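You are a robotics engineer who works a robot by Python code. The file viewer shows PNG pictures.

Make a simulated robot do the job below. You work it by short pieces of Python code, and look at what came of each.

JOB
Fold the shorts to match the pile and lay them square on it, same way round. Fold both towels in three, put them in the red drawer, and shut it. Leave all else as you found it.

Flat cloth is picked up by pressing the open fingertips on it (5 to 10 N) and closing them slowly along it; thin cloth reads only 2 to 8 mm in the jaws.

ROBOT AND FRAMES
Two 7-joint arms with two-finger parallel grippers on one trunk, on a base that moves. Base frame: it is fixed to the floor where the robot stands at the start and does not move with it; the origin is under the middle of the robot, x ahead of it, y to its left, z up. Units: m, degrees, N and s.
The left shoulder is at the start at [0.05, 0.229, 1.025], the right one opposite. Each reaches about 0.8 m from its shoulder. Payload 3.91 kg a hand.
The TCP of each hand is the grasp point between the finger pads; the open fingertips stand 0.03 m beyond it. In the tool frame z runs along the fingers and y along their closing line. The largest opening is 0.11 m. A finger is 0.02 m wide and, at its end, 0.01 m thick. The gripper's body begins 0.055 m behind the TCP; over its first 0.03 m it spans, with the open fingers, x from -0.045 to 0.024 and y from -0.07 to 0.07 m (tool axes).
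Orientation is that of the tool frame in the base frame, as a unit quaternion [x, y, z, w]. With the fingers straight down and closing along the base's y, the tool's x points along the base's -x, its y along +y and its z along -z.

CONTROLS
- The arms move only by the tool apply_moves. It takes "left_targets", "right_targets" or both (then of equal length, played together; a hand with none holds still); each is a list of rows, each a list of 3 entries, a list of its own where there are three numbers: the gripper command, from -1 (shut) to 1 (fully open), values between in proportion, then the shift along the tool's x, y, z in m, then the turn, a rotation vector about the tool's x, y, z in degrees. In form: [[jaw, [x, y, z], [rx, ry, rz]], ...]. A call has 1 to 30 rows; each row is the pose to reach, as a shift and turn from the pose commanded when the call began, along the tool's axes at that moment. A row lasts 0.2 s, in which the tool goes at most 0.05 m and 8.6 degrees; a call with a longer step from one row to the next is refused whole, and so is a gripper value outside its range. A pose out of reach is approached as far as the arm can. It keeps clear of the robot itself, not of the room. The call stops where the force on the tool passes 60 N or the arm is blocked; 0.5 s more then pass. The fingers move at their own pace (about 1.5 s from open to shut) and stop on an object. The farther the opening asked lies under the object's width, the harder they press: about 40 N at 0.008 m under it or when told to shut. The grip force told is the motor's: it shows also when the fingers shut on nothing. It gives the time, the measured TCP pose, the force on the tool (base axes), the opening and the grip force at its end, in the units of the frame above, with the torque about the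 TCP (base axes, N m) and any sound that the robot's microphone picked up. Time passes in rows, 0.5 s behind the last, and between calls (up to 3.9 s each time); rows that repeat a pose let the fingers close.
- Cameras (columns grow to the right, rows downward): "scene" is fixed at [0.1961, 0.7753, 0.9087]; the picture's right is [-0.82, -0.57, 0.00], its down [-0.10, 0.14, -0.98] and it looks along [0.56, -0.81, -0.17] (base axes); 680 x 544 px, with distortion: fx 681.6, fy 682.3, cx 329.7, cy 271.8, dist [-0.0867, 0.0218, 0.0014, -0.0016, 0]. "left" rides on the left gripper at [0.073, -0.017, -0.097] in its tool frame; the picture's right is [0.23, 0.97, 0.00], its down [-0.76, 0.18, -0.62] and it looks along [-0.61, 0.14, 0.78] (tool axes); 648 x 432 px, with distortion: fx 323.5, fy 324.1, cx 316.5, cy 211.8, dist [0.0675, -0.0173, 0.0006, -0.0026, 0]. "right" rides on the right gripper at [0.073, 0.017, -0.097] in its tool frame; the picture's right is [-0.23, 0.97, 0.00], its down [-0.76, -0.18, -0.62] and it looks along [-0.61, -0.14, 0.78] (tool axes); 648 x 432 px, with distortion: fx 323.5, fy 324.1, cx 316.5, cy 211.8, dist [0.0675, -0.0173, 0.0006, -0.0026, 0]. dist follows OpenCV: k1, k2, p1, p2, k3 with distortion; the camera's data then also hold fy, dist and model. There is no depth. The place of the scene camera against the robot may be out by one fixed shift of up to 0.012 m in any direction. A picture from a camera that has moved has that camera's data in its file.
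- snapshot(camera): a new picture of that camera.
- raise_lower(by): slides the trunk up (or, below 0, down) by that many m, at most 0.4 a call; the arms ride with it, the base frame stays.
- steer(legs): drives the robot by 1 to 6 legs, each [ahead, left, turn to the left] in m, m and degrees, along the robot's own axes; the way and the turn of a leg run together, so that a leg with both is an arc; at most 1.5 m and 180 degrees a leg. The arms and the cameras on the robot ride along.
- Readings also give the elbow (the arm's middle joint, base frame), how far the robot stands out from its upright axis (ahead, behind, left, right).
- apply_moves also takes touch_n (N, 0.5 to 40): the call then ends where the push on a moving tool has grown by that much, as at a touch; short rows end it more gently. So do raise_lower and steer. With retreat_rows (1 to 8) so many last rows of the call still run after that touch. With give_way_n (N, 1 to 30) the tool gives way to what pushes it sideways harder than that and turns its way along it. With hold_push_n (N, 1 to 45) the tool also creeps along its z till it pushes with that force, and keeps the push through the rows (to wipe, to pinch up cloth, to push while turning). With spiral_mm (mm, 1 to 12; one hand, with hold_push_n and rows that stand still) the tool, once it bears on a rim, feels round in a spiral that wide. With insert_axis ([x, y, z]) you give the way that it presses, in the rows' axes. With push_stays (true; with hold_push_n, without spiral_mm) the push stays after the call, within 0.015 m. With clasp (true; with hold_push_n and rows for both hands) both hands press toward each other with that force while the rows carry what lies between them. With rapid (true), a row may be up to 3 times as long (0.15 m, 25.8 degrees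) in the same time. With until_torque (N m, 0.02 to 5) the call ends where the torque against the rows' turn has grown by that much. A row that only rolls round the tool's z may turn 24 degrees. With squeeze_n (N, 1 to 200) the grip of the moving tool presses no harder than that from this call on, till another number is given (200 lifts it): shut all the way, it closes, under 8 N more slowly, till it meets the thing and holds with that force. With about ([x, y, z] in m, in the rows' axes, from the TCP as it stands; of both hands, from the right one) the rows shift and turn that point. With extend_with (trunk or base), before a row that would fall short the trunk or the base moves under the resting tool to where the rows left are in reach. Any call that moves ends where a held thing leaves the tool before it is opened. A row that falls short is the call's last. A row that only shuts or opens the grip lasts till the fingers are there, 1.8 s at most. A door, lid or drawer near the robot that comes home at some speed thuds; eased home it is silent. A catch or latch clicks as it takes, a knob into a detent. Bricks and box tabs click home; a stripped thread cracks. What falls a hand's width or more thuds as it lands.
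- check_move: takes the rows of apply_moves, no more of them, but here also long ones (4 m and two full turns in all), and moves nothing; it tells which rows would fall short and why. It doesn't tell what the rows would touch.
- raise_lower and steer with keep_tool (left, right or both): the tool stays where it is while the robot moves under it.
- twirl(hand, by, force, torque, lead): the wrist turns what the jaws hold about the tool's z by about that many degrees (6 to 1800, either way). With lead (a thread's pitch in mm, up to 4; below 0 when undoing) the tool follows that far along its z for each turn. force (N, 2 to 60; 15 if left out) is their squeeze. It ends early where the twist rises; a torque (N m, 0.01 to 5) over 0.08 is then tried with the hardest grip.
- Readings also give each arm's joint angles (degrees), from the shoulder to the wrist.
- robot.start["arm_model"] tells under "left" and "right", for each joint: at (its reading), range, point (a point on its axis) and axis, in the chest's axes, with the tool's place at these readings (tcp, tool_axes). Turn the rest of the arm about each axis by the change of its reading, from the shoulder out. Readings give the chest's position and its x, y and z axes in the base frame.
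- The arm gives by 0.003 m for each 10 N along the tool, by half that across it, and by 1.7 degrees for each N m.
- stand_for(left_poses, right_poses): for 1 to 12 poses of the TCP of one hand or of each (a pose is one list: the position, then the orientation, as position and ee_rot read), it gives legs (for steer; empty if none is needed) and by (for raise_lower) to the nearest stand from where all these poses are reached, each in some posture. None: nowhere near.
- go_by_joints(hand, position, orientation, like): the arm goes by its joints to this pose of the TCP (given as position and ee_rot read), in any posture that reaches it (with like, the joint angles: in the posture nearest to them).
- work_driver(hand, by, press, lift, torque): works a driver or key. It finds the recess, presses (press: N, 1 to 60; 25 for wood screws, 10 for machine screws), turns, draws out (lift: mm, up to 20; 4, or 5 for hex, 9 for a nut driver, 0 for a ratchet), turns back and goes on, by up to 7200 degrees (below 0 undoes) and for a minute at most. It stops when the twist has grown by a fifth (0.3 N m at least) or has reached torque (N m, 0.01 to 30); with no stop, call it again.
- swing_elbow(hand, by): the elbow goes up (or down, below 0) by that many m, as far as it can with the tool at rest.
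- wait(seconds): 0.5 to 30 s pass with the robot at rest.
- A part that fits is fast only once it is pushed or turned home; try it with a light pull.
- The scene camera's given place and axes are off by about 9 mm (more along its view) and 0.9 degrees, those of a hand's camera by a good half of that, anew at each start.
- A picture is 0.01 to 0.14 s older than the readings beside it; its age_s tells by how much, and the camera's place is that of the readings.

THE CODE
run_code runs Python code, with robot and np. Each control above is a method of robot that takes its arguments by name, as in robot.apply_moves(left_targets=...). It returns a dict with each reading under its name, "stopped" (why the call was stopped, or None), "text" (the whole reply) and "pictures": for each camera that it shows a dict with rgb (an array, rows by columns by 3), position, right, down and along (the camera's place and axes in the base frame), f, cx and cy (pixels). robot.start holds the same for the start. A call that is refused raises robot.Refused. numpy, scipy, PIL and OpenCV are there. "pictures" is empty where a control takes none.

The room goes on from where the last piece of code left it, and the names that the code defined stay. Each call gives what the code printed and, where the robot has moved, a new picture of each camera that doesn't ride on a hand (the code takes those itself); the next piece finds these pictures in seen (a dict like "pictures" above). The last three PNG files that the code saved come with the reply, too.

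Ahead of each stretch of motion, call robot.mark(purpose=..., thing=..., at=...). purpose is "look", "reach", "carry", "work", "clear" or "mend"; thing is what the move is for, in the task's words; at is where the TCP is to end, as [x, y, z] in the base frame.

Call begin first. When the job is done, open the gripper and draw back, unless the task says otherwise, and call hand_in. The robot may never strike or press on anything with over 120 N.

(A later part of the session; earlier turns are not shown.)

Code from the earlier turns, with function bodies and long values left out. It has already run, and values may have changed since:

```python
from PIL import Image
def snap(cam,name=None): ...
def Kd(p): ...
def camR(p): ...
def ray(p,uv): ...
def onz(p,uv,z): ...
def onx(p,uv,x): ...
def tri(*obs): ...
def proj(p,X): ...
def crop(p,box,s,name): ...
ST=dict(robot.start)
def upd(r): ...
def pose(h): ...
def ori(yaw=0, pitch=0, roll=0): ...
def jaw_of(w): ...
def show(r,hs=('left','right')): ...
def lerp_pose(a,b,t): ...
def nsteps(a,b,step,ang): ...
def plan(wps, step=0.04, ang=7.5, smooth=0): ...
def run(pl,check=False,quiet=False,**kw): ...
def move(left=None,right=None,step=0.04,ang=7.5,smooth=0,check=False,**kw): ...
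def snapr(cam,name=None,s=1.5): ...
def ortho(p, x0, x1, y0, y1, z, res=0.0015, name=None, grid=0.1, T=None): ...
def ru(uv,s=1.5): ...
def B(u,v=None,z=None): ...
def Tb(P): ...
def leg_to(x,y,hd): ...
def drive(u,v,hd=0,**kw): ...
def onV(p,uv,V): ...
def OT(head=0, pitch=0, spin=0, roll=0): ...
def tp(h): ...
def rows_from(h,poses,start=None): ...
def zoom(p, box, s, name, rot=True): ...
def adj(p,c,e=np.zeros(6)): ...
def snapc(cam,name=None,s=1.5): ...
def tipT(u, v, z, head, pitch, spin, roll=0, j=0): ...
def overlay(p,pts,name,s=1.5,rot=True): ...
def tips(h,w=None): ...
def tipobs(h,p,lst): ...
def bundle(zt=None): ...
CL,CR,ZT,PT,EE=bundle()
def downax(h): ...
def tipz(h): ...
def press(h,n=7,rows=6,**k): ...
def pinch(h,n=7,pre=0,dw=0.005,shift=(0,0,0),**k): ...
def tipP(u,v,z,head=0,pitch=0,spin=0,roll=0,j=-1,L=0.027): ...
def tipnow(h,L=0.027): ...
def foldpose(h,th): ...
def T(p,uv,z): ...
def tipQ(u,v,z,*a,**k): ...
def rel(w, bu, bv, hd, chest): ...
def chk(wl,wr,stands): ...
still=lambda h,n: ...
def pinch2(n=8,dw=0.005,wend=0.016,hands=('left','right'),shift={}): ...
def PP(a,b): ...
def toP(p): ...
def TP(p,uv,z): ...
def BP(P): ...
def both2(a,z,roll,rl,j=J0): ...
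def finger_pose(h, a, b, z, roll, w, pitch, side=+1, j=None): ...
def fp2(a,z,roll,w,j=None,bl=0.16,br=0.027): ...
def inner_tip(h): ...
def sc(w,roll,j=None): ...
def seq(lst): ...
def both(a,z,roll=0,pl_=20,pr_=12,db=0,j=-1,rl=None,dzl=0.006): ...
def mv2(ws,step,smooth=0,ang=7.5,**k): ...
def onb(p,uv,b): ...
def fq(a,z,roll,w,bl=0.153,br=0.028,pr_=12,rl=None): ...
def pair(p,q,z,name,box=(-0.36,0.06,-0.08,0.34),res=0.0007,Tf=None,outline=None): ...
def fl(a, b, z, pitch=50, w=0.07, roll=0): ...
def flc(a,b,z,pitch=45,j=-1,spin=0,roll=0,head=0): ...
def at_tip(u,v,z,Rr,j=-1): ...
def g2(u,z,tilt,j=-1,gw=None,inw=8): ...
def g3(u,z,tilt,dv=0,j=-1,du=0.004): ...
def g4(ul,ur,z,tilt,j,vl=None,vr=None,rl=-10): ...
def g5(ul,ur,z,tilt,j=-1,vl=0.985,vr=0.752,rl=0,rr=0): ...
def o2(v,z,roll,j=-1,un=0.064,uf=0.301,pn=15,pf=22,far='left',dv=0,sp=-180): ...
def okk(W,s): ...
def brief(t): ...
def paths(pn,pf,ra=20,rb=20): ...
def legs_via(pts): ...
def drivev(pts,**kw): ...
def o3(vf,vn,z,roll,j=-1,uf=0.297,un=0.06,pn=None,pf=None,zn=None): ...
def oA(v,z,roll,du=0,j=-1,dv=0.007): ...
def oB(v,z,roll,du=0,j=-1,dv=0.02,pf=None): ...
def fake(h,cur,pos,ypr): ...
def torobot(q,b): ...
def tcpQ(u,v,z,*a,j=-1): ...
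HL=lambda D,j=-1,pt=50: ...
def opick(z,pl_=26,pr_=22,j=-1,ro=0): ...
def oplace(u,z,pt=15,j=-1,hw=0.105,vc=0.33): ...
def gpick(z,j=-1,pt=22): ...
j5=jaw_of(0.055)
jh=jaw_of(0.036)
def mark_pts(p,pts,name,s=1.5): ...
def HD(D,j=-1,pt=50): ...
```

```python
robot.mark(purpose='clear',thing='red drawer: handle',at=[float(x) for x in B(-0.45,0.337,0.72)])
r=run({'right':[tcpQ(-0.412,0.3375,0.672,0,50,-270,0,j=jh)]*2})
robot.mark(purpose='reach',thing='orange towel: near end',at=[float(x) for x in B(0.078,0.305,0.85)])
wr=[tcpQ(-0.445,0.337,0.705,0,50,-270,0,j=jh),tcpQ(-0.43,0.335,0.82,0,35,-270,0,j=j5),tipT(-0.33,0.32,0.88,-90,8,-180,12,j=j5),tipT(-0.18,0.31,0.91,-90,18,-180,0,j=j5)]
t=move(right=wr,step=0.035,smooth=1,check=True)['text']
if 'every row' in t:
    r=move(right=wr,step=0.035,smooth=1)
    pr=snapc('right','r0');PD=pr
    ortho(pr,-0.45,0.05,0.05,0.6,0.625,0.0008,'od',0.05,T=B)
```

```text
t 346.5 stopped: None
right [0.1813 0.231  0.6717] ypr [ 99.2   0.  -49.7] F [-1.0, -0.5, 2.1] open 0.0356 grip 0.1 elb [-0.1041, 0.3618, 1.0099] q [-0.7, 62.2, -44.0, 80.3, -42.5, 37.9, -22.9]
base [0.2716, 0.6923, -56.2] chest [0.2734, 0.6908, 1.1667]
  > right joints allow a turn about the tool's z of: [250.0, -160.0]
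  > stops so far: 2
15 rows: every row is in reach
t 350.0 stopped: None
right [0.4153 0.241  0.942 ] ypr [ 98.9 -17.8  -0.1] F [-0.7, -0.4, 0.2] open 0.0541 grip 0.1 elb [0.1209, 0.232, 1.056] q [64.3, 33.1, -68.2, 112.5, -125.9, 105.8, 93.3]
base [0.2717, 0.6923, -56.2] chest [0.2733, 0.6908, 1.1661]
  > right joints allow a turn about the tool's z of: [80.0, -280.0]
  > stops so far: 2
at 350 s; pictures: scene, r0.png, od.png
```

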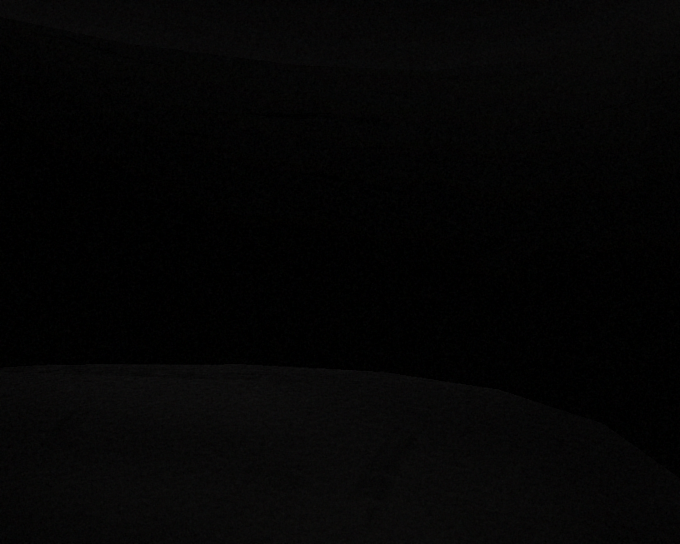

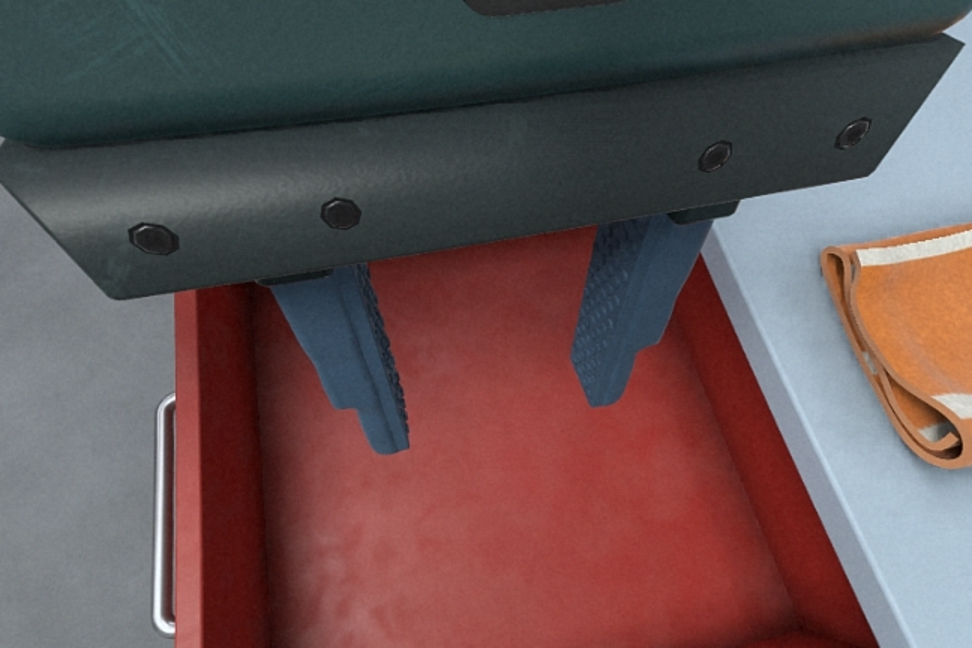

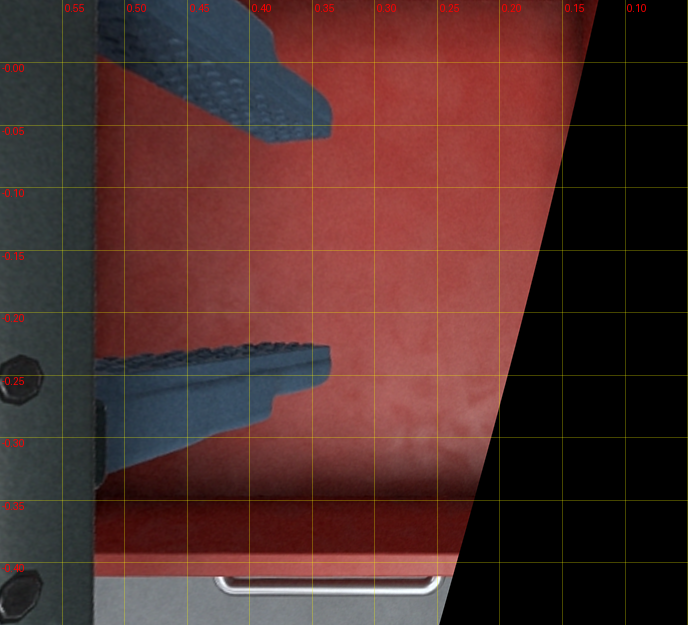

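```python
for nm,uv,zs in (('panel outer',(175,400),(0.735,)),('panel inner',(199,400),(0.735,)),('panel inner2',(202,620),(0.735,)),('floor front',(261,450),(0.61,0.62,0.63,0.64)),('floor front2',(270,630),(0.61,0.62,0.63,0.64)),('floor back',(735,460),(0.62,0.63)),('floor back right corner',(800,626),(0.62,0.63)),('floor right',(715,646),(0.62,0.63)),('floor left?',(250,290),(0.62,0.63)),('handle',(159,520),(0.664,)),('table edge top',(790,380),(0.798,)),('table edge low',(762,380),(0.77,))):
    print(nm,[np.round(T(pr,uv,z),3) for z in zs])
im=Image.fromarray(pr['rgb'][::-1,::-1]).resize((972,648),Image.BICUBIC);a=np.array(im).astype(float)
Image.fromarray(np.clip((a/255)**0.55*255,0,255).astype('u1')).save('z1.png')
pl=snapc('left','l0')
ortho(pl,0.15,0.42,0.15,0.45,ZT+0.016,0.0006,'od',0.05,T=B)
```

```text
panel outer [array([-0.357,  0.383,  0.735])]
panel inner [array([-0.343,  0.38 ,  0.735])]
panel inner2 [array([-0.343,  0.255,  0.735])]
floor front [array([-0.351,  0.366,  0.61 ]), array([-0.348,  0.364,  0.62 ]), array([-0.344,  0.362,  0.63 ]), array([-0.341,  0.36 ,  0.64 ])]
floor front2 [array([-0.352,  0.23 ,  0.61 ]), array([-0.348,  0.231,  0.62 ]), array([-0.345,  0.232,  0.63 ]), array([-0.341,  0.233,  0.64 ])]
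floor back [array([0.056, 0.263, 0.62 ]), array([0.05 , 0.264, 0.63 ])]
floor back right corner [array([0.052, 0.135, 0.62 ]), array([0.046, 0.138, 0.63 ])]
floor right [array([-0.02 ,  0.138,  0.62 ]), array([-0.025,  0.141,  0.63 ])]
floor left? [array([-0.347,  0.517,  0.62 ]), array([-0.344,  0.512,  0.63 ])]
handle [array([-0.402,  0.322,  0.664])]
table edge top [array([0.003, 0.301, 0.798])]
table edge low [array([0.007, 0.308, 0.77 ])]
at 350 s; pictures: z1.png, l0.png, od.png
```

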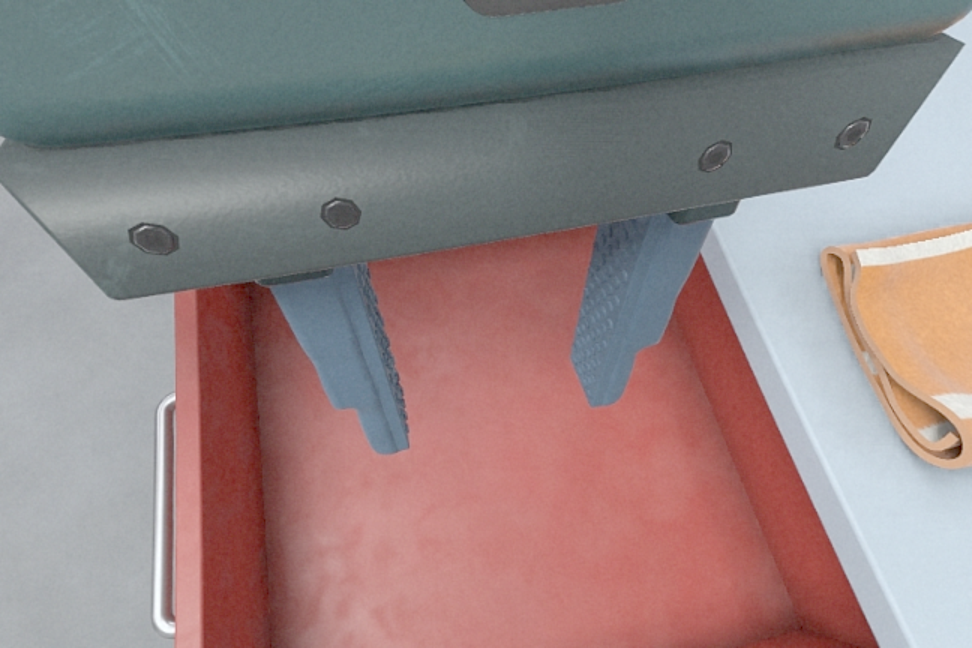

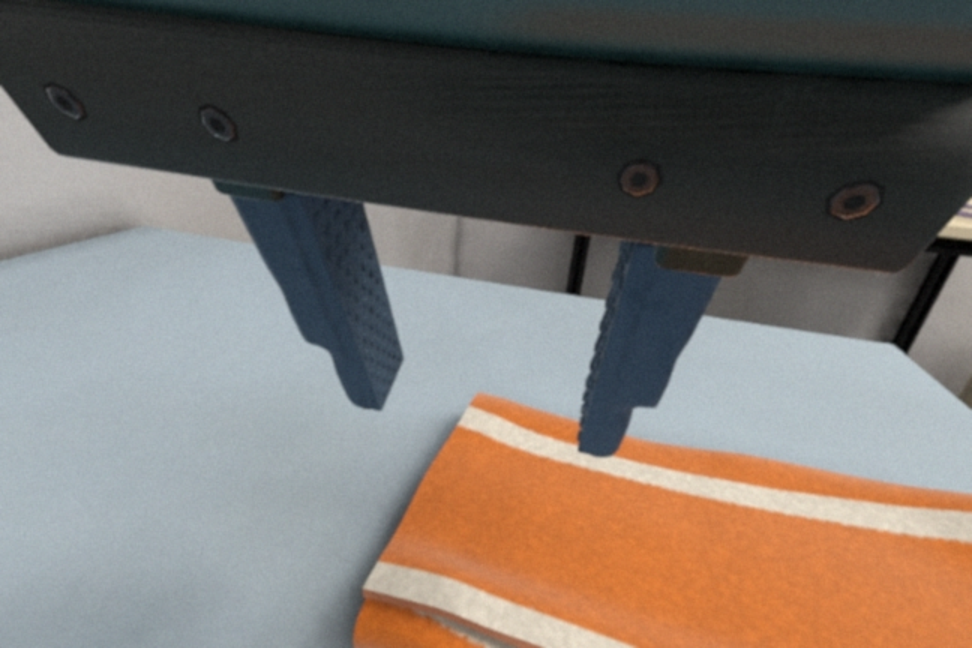

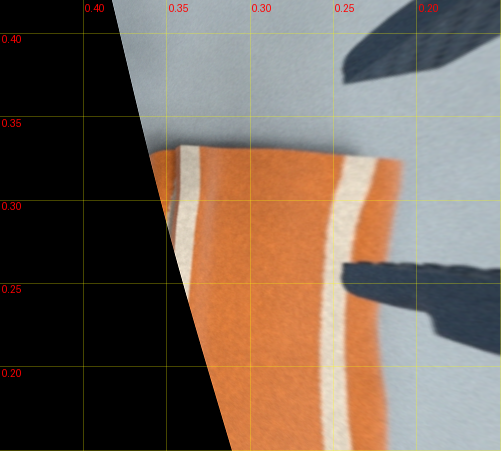

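```python
j6=jaw_of(0.062)
def op(uf,un,z,j=-1,vf=0.296,vn=0.304,pl_=26,pr_=22,ro=0,zn=None): return (tipT(uf,vf,z,-90,pl_,0,-ro,j=j),tipT(un,vn,zn or z-0.004,-90,pr_,-180,ro,j=j))
W=[op(0.292,0.084,0.85,j6),op(0.292,0.084,0.813,j6),op(0.270,0.106,0.813,jaw_of(0.02)),op(0.27,0.106,0.87,jaw_of(0.02))]
r=move(left=[w[0] for w in W],right=[w[1] for w in W],step=0.035,check=True)
if 'every row' in r['text']:
    r=move(left=[op(0.295,0.084,0.875,j6,vf=0.32)[0],W[0][0]],right=[tipT(0.0,0.305,0.895,-90,21,-180,0,j=j6),W[0][1]],step=0.03,smooth=1)
    pl=snapc('left','l0');pr=snapc('right','r0')
    pair(pl,pr,ZT+0.013,'both',box=(-0.02,0.40,0.15,0.45),res=0.0006,Tf=B)
```

```text
13 rows: right hand would fall short: row 11, 12, 13 (row 11: joint 2 at its end (1 is at the shoulder); short by 0.019 m and 0.0 degrees; no clear posture reaches the last pose from here; it does with the base 0.1 m ahead and 0.0 to the left; it does with the tool turned by [2.0, -14.0, 6.0] degrees about the base axes; with extend_with the robot looks for a place from which the rows are in reach)
at 350 s; pictures: scene
```

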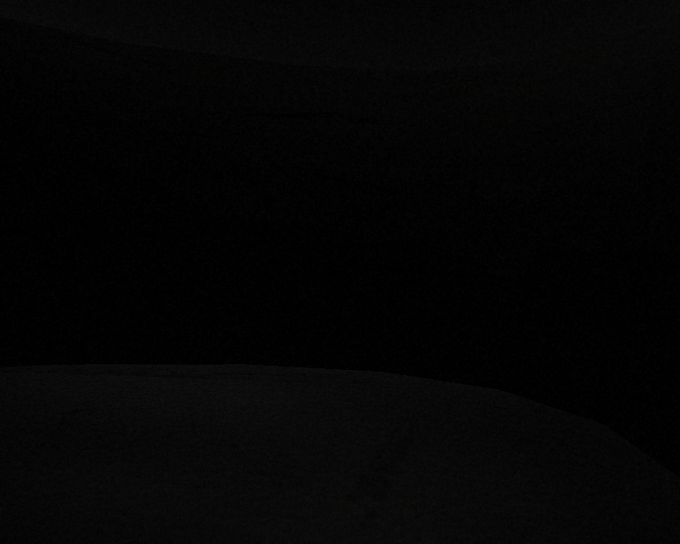

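```python
jg=jaw_of(0.02)
def oplace(u,z,pt=10,j=jg,hw=0.083,vc=0.33,ptr=None): return (tipT(u,vc+hw,z,0,pt,0,0,j=j),tipT(u,vc-hw,z,0,pt if ptr is None else ptr,-180,0,j=j))
def ocar(uc,vc,z,head,pt,hw=0.083,j=jg):
    a=np.radians(head);l=np.array([-np.sin(a),np.cos(a)])*hw
    return (tipT(uc+l[0],vc+l[1],z,head,pt,0,0,j=j),tipT(uc-l[0],vc-l[1],z,head,pt,-180,0,j=j))
for pr_ in(22,14):
  W=[op(0.292,0.084,0.85,j6,pr_=pr_),op(0.292,0.084,0.813,j6,pr_=pr_),op(0.270,0.106,0.813,jg,pr_=pr_),op(0.265,0.10,0.88,jg,pr_=pr_),ocar(0.03,0.31,0.9,-55,20),ocar(-0.11,0.33,0.87,-10,15),oplace(-0.11,0.78,15),oplace(-0.10,0.645,20),oplace(-0.10,0.645,20,j6,0.105),oplace(-0.26,0.78,0),oplace(-0.26,0.645,0)]
  for s in [(-0.249,0.7775,-65.5,1.166),(-0.249,0.7775,-65.5,1.12),(-0.249,0.7775,-65.5,1.08),(-0.24,0.775,-61,1.166),(-0.235,0.775,-62,1.12),(-0.22,0.775,-65,1.12)]:
    print(pr_,s,brief(okk(W,s)))
```

```text
22 (-0.249, 0.7775, -65.5, 1.166) r r3, 4 joint 2 at its end (1  0.019
22 (-0.249, 0.7775, -65.5, 1.12) r r3, 4 joint 2 at its end (1  0.01
22 (-0.249, 0.7775, -65.5, 1.08) r r3 joint 2 at its end (1  0.005
22 (-0.24, 0.775, -61, 1.166) l r11 the arm would meet the 0.087
22 (-0.235, 0.775, -62, 1.12) l r11 the arm would meet the 0.03
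22 (-0.22, 0.775, -65, 1.12) l r11 the arm would meet the 0.018
14 (-0.249, 0.7775, -65.5, 1.166) r r2, 3, 4 joint 2 at its end (1  0.013
14 (-0.249, 0.7775, -65.5, 1.12) r r3, 4 joint 2 at its end (1  0.018
14 (-0.249, 0.7775, -65.5, 1.08) r r3, 4 joint 2 at its end (1  0.013
14 (-0.24, 0.775, -61, 1.166) l r11 the arm would meet the 0.087
14 (-0.235, 0.775, -62, 1.12) l r11 the arm would meet the 0.03
14 (-0.22, 0.775, -65, 1.12) l r11 the arm would meet the 0.018
at 350 s; pictures: scene
```

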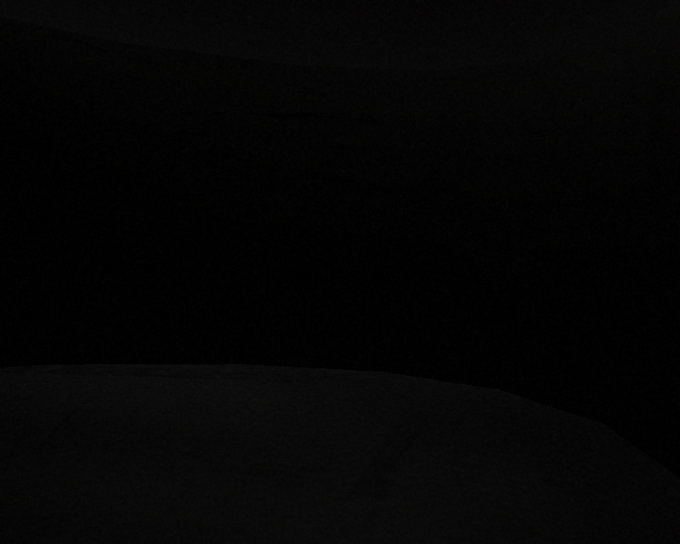

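```python
drivev([(-0.238,0.775,-61)])
W=[op(0.292,0.084,0.85,j6),op(0.292,0.084,0.813,j6),op(0.270,0.106,0.813,jg),op(0.27,0.106,0.87,jg)]
r=move(left=[w[0] for w in W],right=[w[1] for w in W],step=0.035,check=True)
if 'every row' in r['text']:
    r=move(left=[op(0.305,0.084,0.875,j6,vf=0.335)[0],W[0][0]],right=[tipT(0.0,0.305,0.895,-90,21,-180,0,j=j6),W[0][1]],step=0.03,smooth=1)
    pl=snapc('left','l0');pr=snapc('right','r0')
    pair(pl,pr,ZT+0.013,'both',box=(-0.02,0.40,0.15,0.45),res=0.0006,Tf=B)
```

```text
t 350.9 stopped: None
left [0.9169 0.4016 0.921 ] ypr [-76.5  26.1   0.1] F [0.1, 0.2, -0.5] open 0.0556 grip 0.1 elb [0.8011, 0.767, 1.117] q [76.0, 49.8, -81.1, 73.5, 82.6, -59.5, -1.6]
right [0.461  0.2526 0.9415] ypr [103.4 -17.9   0.1] F [-0.7, 0.1, 0.4] open 0.0541 grip 0.0 elb [0.168, 0.2201, 1.0552] q [64.2, 33.0, -68.3, 112.5, -126.1, 105.9, 93.2]
base [0.2859, 0.6913, -51.9] chest [0.2845, 0.6898, 1.166]
  > stops so far: 2
base in table frame [-0.235   0.7745  0.    ] -61.2
12 rows: every row is in reach
t 353.2 stopped: None
left [0.8821 0.3096 0.8812] ypr [-80.6  25.9  -0. ] F [0.2, 0.2, -0.7] open 0.0606 grip 0.1 elb [0.7729, 0.674, 1.0931] q [74.1, 31.3, -80.9, 55.1, 81.4, -57.1, -6.5]
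right [0.6764 0.2819 0.8775] ypr [ 99.3 -21.8   0.4] F [-0.3, 0.2, 0.4] open 0.0603 grip 0.2 elb [0.368, 0.3241, 1.0721] q [71.6, -8.8, -81.4, 52.8, -133.1, 88.3, 90.5]
base [0.2859, 0.6913, -51.9] chest [0.2847, 0.6899, 1.165]
  > left joints allow a turn about the tool's z of: [160.0, -180.0]
  > right joints allow a turn about the tool's z of: [90.0, -270.0]
  > stops so far: 2
at 353 s; pictures: scene, l0.png, r0.png, both.png
```

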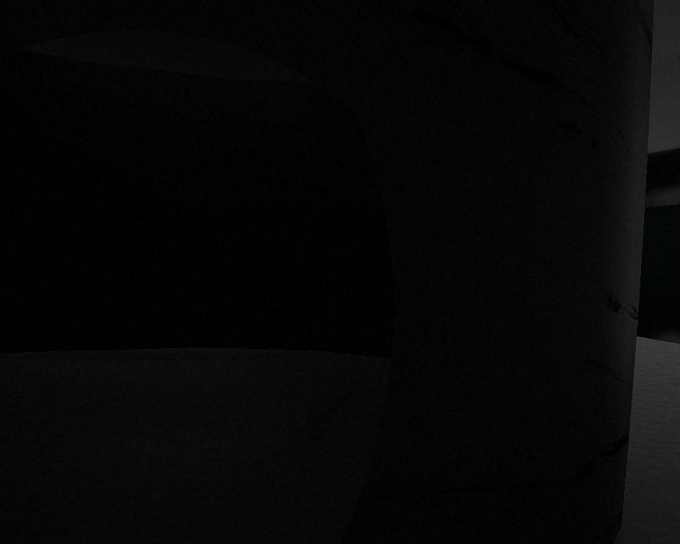

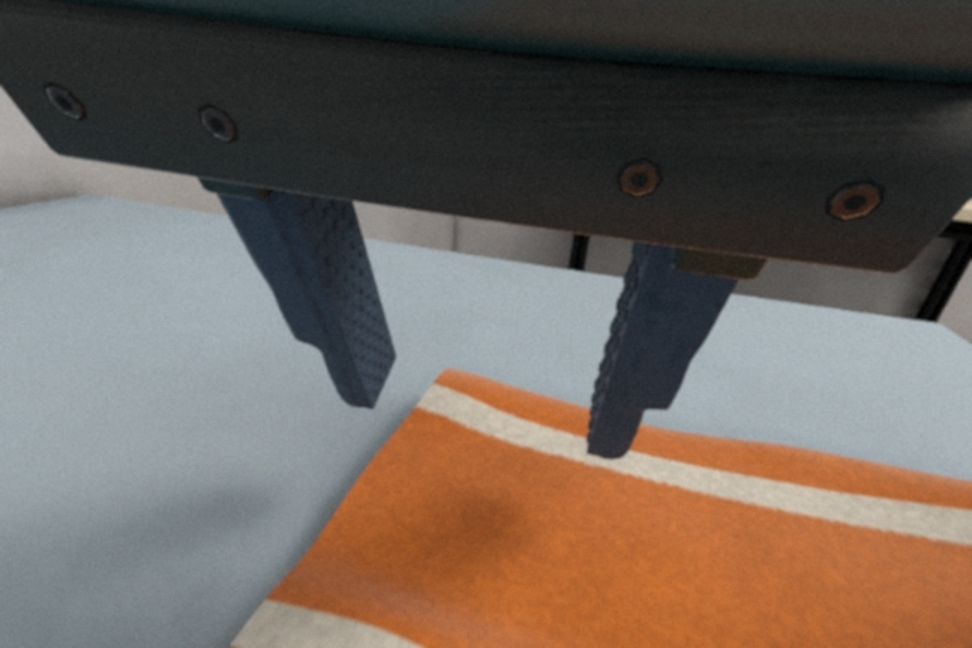

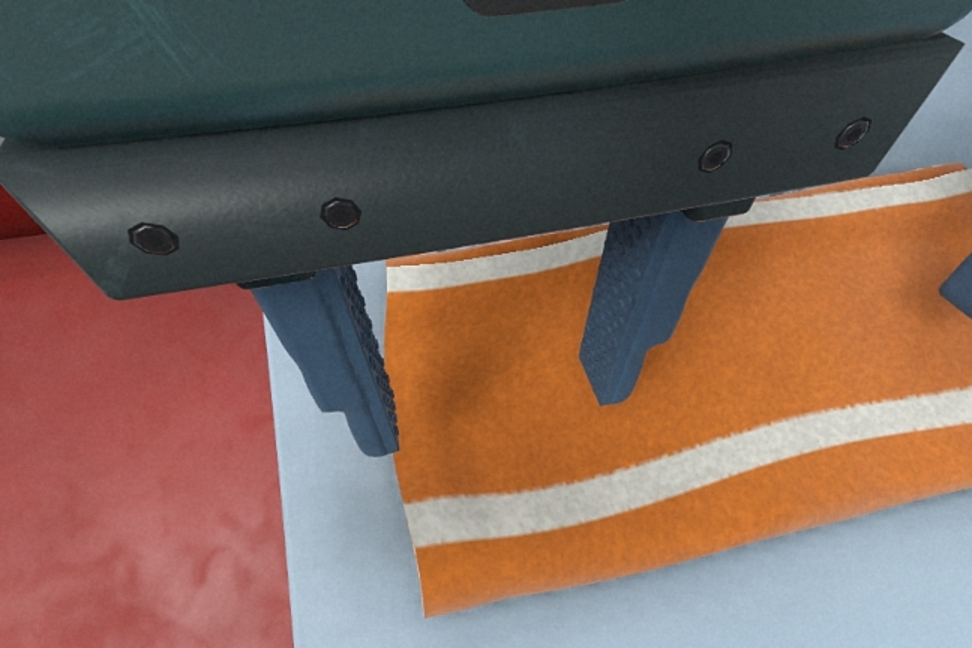

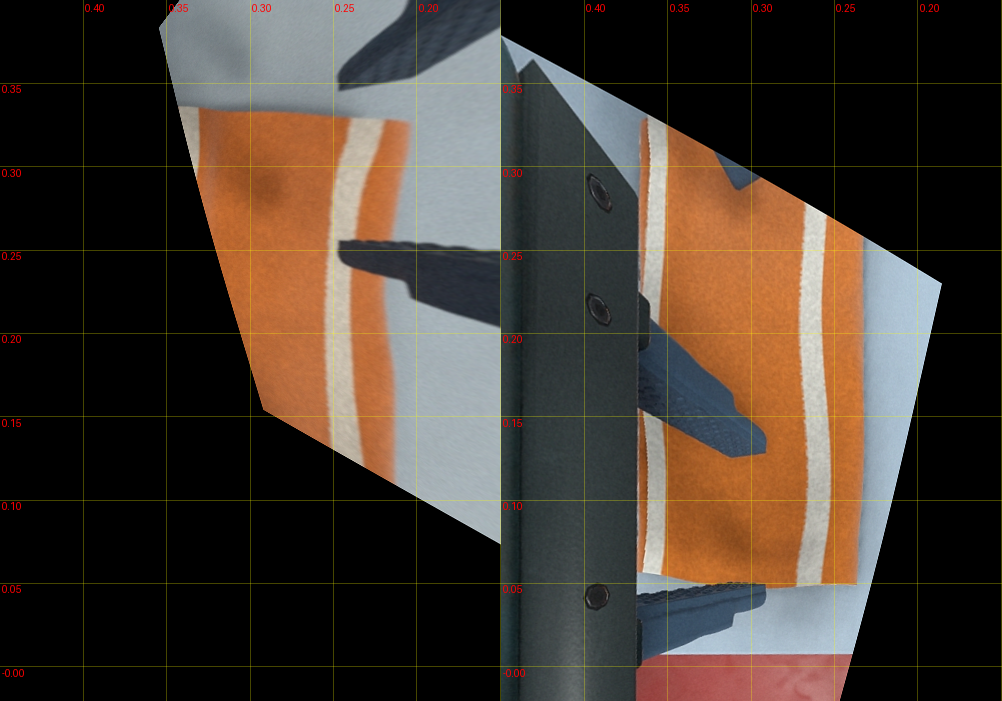

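```python
r=mv2([op(0.292,0.087,0.818,j6,vf=0.298,vn=0.308)],0.018)
robot.mark(purpose='work',thing='orange towel: pinch both ends',at=[float(x) for x in B(0.19,0.30,0.84)])
r=upd(robot.apply_moves(left_targets=still('left',6),right_targets=still('right',6),hold_push_n=9));show(r)
print(tipz('left'),tipz('right'))
pl=snapc('left','l1');pr=snapc('right','r1')
```

```text
2 rows: every row is in reach
t 354.1 stopped: None
left [0.8822 0.3108 0.849 ] ypr [-80.6  26.    0.1] F [0.4, 0.4, -0.2] open 0.0606 grip 0.0 elb [0.7668, 0.6701, 1.0768] q [71.0, 29.7, -80.5, 51.8, 80.9, -54.0, -8.6]
right [0.6783 0.2858 0.8447] ypr [ 99.1 -22.1  -0.5] F [-0.1, 0.1, 0.3] open 0.0603 grip 0.0 elb [0.3681, 0.332, 1.058] q [68.8, -9.9, -83.3, 50.0, -134.9, 84.0, 91.2]
base [0.2859, 0.6913, -51.9] chest [0.2847, 0.69, 1.1651]
  > left joints allow a turn about the tool's z of: [160.0, -180.0]
  > right joints allow a turn about the tool's z of: [90.0, -270.0]
  > stops so far: 2
t 355.6 stopped: None
left [0.8831 0.3065 0.8432] ypr [-80.6  26.2   0.1] F [0.3, 2.2, 6.6] open 0.0606 grip 0.1 elb [0.7621, 0.6619, 1.074] q [70.5, 28.0, -80.1, 48.8, 81.2, -53.3, -10.2]
right [0.6795 0.2818 0.8366] ypr [ 99.  -22.1  -0.7] F [-0.7, 2.1, 7.3] open 0.0601 grip 0.0 elb [0.3702, 0.3359, 1.0549] q [68.2, -10.5, -83.6, 47.4, -135.1, 82.0, 90.3]
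base [0.2859, 0.6913, -51.9] chest [0.2837, 0.6911, 1.1652]
  > left joints allow a turn about the tool's z of: [160.0, -180.0]
  > right joints allow a turn about the tool's z of: [90.0, -270.0]
  > stops so far: 2
0.8118018312093157 0.8046992930793823
at 356 s; pictures: scene, l1.png, r1.png
```

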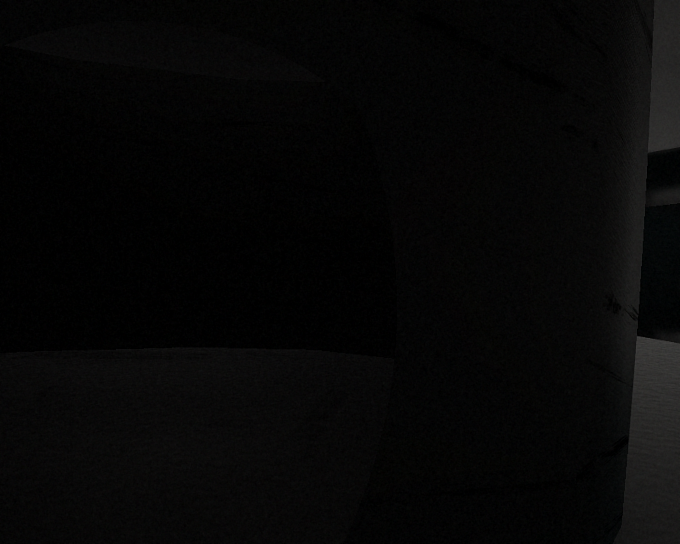

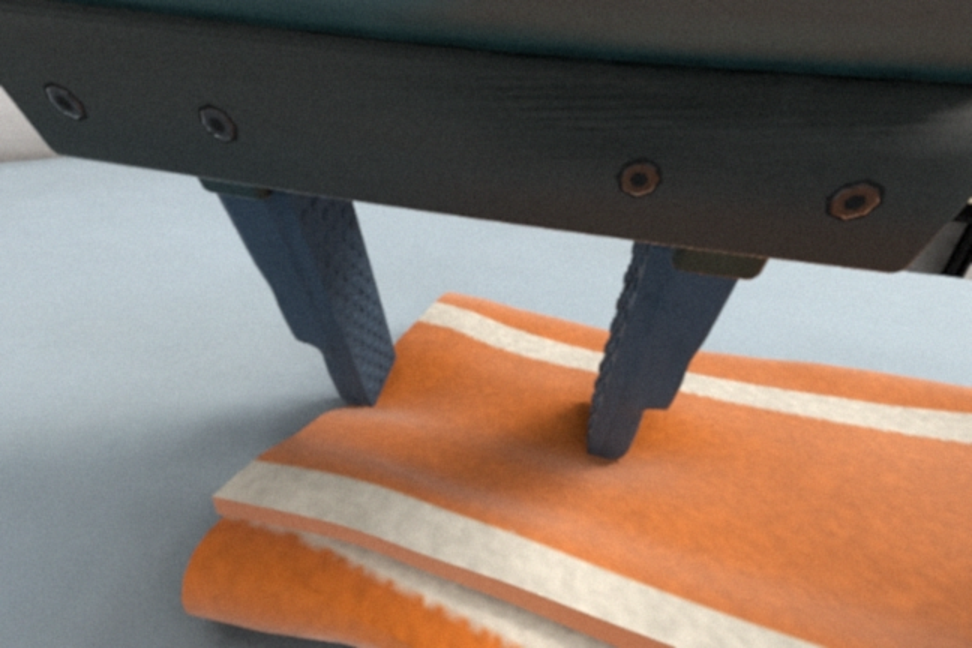

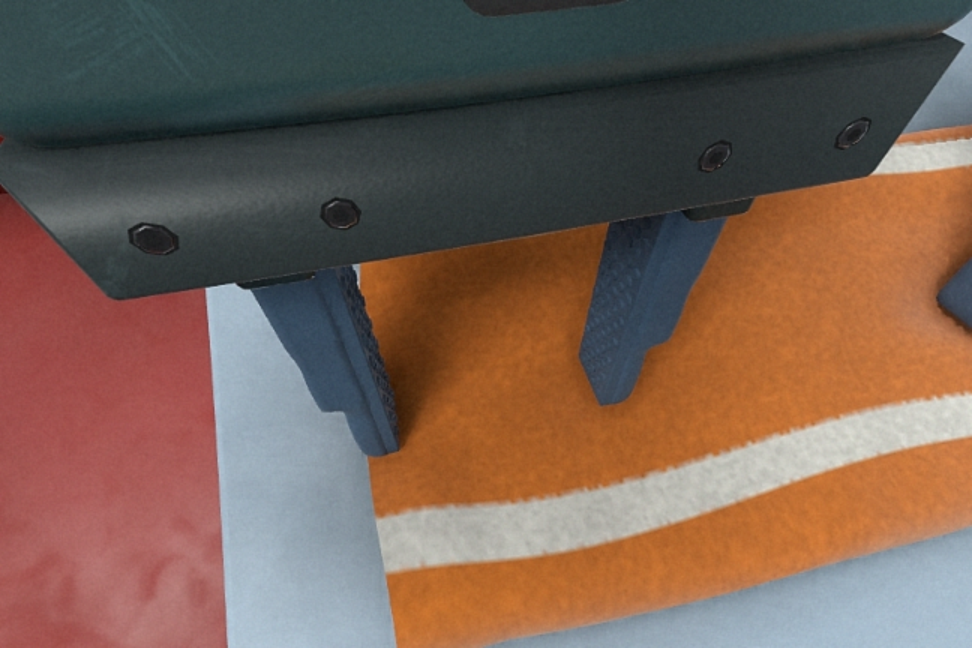

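```python
r=pinch2(9,dw=0.004,wend=0.015,shift={'left':(-0.023,0,0),'right':(0.022,0,0)})
pl=snapc('left','l1');pr=snapc('right','r1')
```

```text
t 359.0 stopped: None
left [0.8621 0.3011 0.8429] ypr [-80.8  26.8   0.2] F [2.0, 1.5, 10.5] open 0.0114 grip 39.6 elb [0.7639, 0.6669, 1.072] q [69.9, 28.9, -80.8, 54.2, 78.1, -52.5, -4.7]
right [0.7008 0.2835 0.8369] ypr [ 99.1 -22.5  -0.3] F [-1.9, -1.0, 9.2] open 0.0117 grip 39.4 elb [0.3939, 0.367, 1.065] q [69.3, -18.0, -83.3, 34.2, -134.5, 78.4, 85.9]
base [0.2859, 0.6913, -51.9] chest [0.2831, 0.691, 1.1654]
  > left joints allow a turn about the tool's z of: [160.0, -180.0]
  > right joints allow a turn about the tool's z of: [90.0, -260.0]
  > stops so far: 2
left [0.2706 0.2827 0.8161] 0.8115978321095026
right [0.1086 0.2935 0.8092] 0.8053337942096479
at 359 s; pictures: scene, l1.png, r1.png
```

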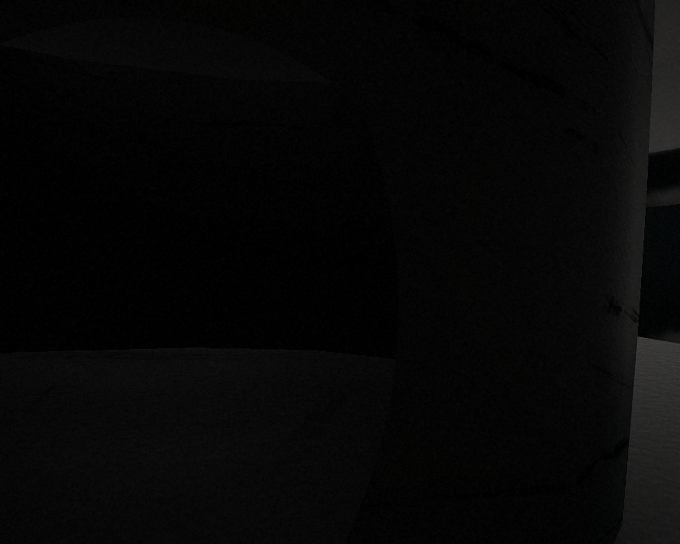

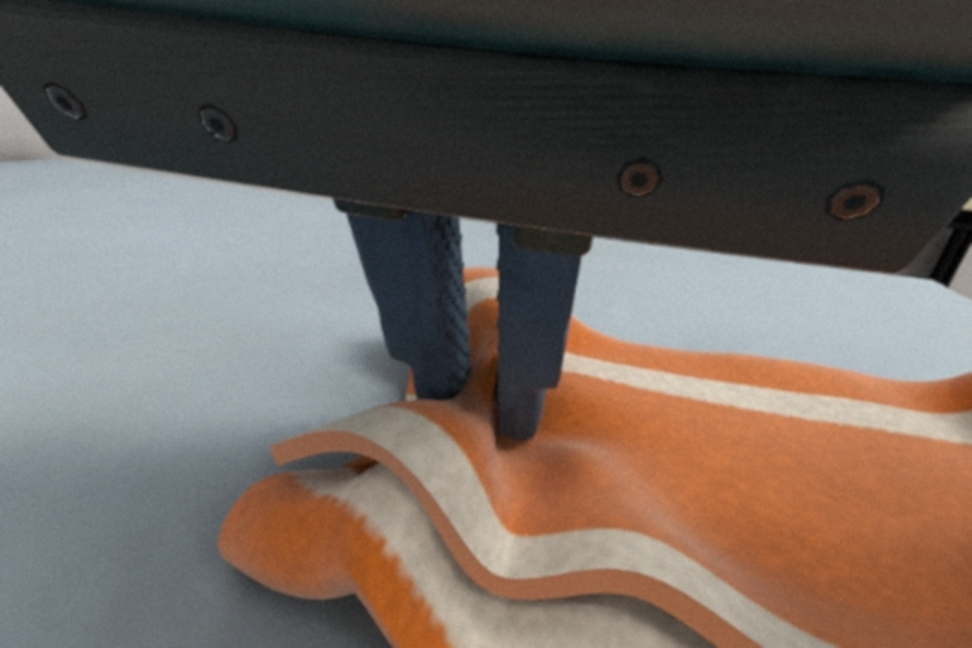

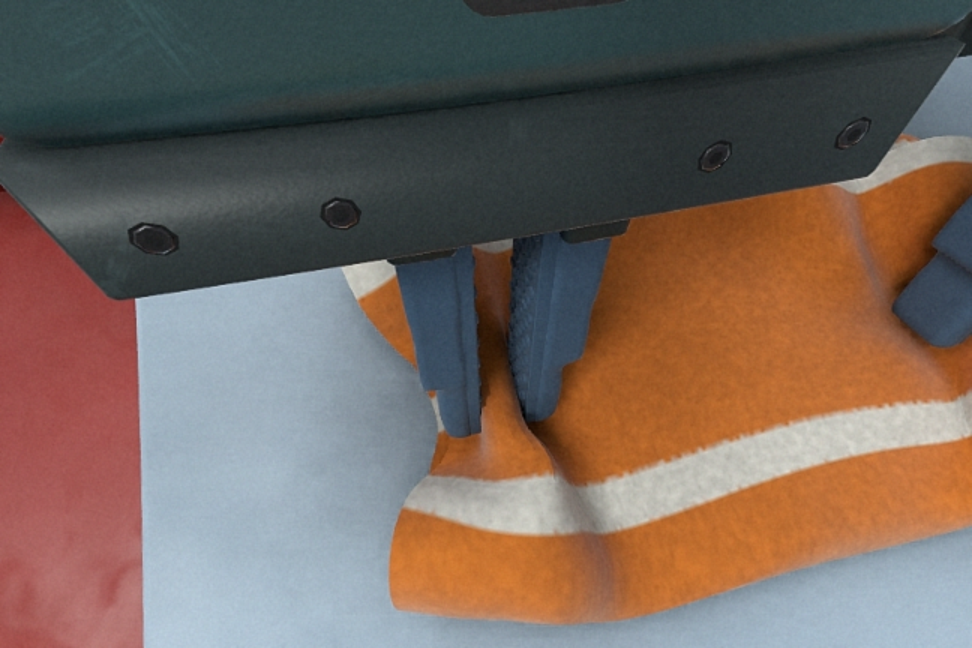

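```python
robot.mark(purpose='carry',thing='orange towel: into the red drawer',at=[float(x) for x in B(-0.10,0.33,0.67)])
def car(uc,vc,z,head,ptl,ptr=None,hw=0.082,j=-1,sk=0,dz=0.005):
    a=np.radians(head+sk);l=np.array([-np.sin(a),np.cos(a)])*hw
    return (tipQ(uc+l[0],vc+l[1],z+dz/2,head,ptl,0,0,j=j),tipQ(uc-l[0],vc-l[1],z-dz/2,head,ptl if ptr is None else ptr,-180,0,j=j))
ws=[car(0.187,0.289,0.85,-90,26,22,sk=-3.8),car(0.165,0.295,0.895,-85,25,22,sk=-3)]
r=mv2(ws,0.015,1)
pl=snapc('left','l1');pr=snapc('right','r1')
```

```text
7 rows: every row is in reach
t 361.1 stopped: None
left [0.8348 0.311  0.9176] ypr [-75.8  24.5  -0.3] F [-0.6, 0.3, -0.8] open 0.0107 grip 37.3 elb [0.7819, 0.686, 1.109] q [77.1, 34.3, -81.9, 70.2, 74.8, -63.0, 12.6]
right [0.6759 0.2771 0.9148] ypr [104.1 -21.5  -0.2] F [0.6, 0.1, 0.0] open 0.0112 grip 37.5 elb [0.36, 0.3069, 1.0902] q [75.0, -5.7, -80.1, 58.3, -130.2, 90.0, 86.3]
base [0.2859, 0.6913, -51.9] chest [0.2848, 0.6898, 1.1661]
  > left joints allow a turn about the tool's z of: [180.0, -160.0]
  > right joints allow a turn about the tool's z of: [100.0, -260.0]
  > stops so far: 2
at 361 s; pictures: scene, l1.png, r1.png
```

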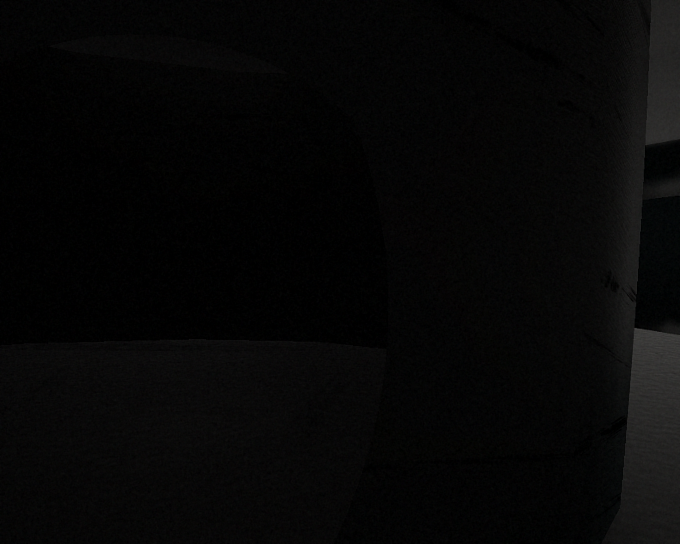

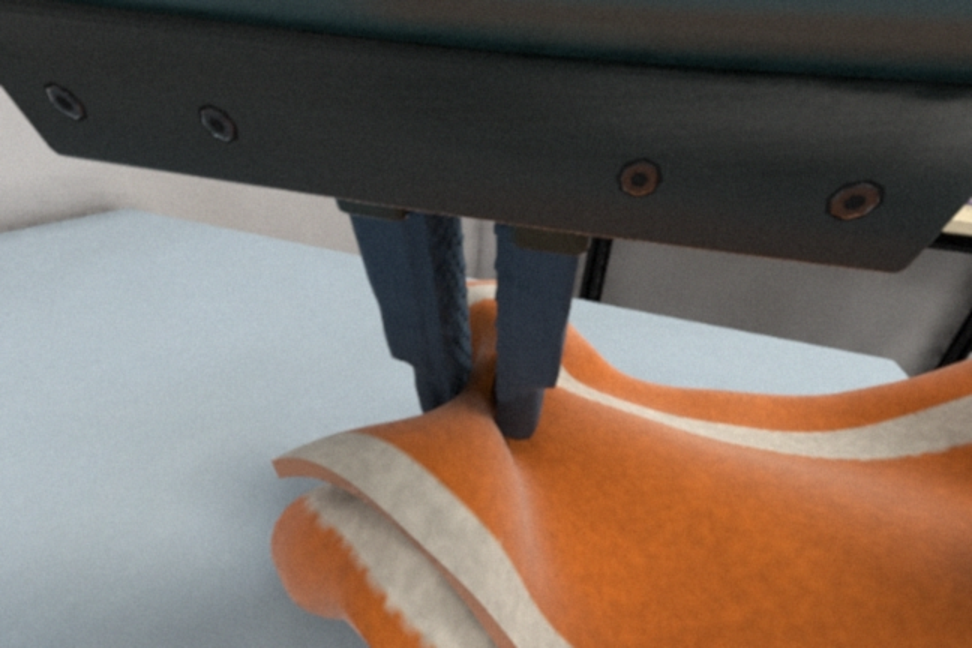

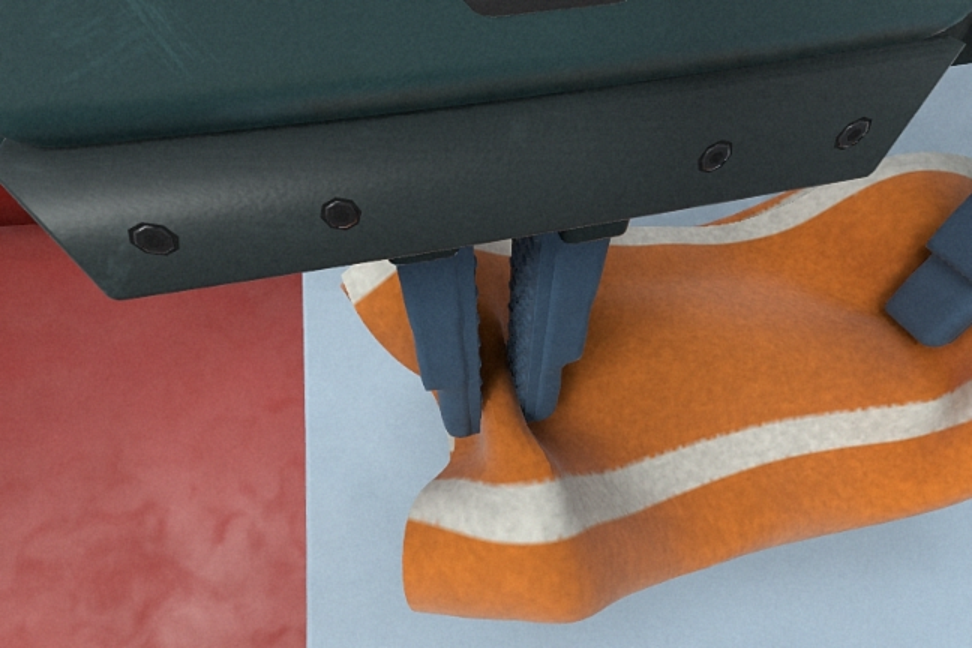

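```python
ws=[car(0.04,0.315,0.905,-52,25,22,sk=-3),car(-0.10,0.33,0.89,-8,25,22,sk=-3),car(-0.112,0.33,0.80,0,25,22,sk=-3),car(-0.095,0.33,0.695,0,25,22,sk=-3)]
endw=[car(-0.086,0.33,0.648,0,25,22,sk=-3),car(-0.086,0.33,0.648,0,25,22,sk=-3,hw=0.104,j=j6)]
print(okk(ws+endw,(-0.235,0.7745,-61.2,1.166)))
r=mv2(ws,0.028,1,ang=5.5)
pl=snapc('left','l1');pr=snapc('right','r1')
```

```text
every row is in reach
23 rows: every row is in reach
t 366.4 stopped: None
left [0.474  0.3524 0.7262] ypr [ 9.6 25.   0.1] F [0.3, -3.1, -0.5] open 0.0104 grip 36.3 elb [0.5879, 0.5388, 1.0117] q [60.3, -12.3, -107.8, 64.9, 53.7, -90.7, 149.8]
right [0.4942 0.1915 0.7198] ypr [-170.3  -22.2    0.2] F [-0.7, 2.9, 0.9] open 0.0109 grip 35.8 elb [0.1521, 0.2411, 1.0099] q [54.1, 33.3, -83.0, 73.2, -106.4, 48.5, -23.5]
base [0.2859, 0.6913, -51.9] chest [0.2846, 0.6898, 1.1657]
  > left joints allow a turn about the tool's z of: [330.0, -50.0]
  > right joints allow a turn about the tool's z of: [200.0, -150.0]
  > stops so far: 2
at 367 s; pictures: scene, l1.png, r1.png
```

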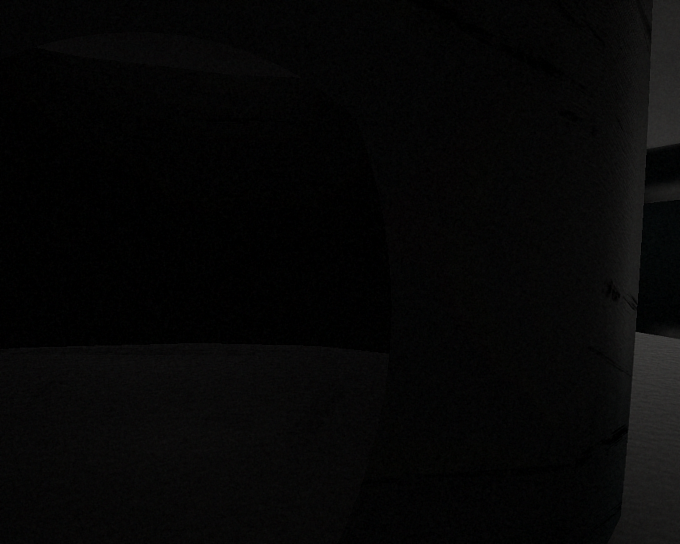

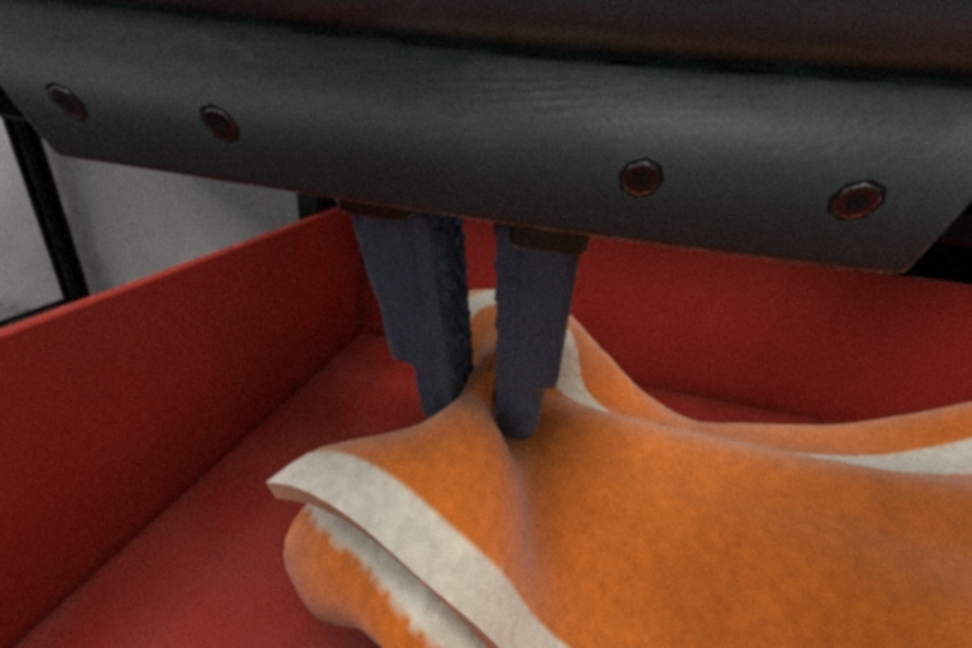

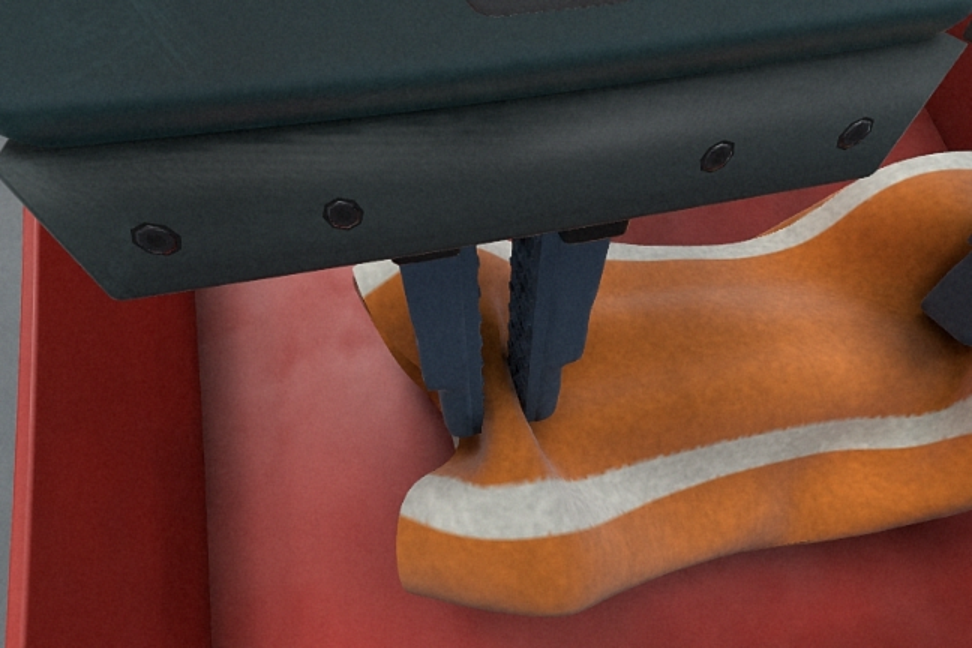

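```python
for z in (0.625,0.632,0.64):
    print(z,'L wall base',np.round(T(pl,(130,542),z),3),np.round(T(pl,(363,335),z),3),'R wall base',np.round(T(pr,(205,450),z),3),np.round(T(pr,(212,640),z),3))
for z in (0.71,0.72,0.73):
    print(z,'L wall top',np.round(T(pl,(0,340),z),3),np.round(T(pl,(340,207),z),3),'R wall top',np.round(T(pr,(33,400),z),3),np.round(T(pr,(25,640),z),3))
print(tipnow('left'),tipnow('right'))
```

```text
0.625 L wall base [-0.111  0.528  0.625] [0.058 0.524 0.625] R wall base [-0.112  0.135  0.625] [-0.044  0.135  0.625]
0.632 L wall base [-0.115  0.521  0.632] [0.046 0.518 0.632] R wall base [-0.111  0.138  0.632] [-0.045  0.138  0.632]
0.64 L wall base [-0.12   0.514  0.64 ] [0.032 0.511 0.64 ] R wall base [-0.11   0.142  0.64 ] [-0.047  0.142  0.64 ]
0.71 L wall top [-0.122  0.53   0.71 ] [0.05 0.53 0.71] R wall top [-0.12   0.136  0.71 ] [-0.068  0.136  0.71 ]
0.72 L wall top [-0.134  0.51   0.72 ] [0.013 0.51  0.72 ] R wall top [-0.116  0.143  0.72 ] [-0.069  0.143  0.72 ]
0.73 L wall top [-0.146  0.49   0.73 ] [-0.023  0.49   0.73 ] R wall top [-0.113  0.15   0.73 ] [-0.069  0.151  0.73 ]
[-0.0927  0.4097  0.7017] [-0.1     0.2476  0.6948]
at 367 s; pictures: none, as the robot has not moved
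```

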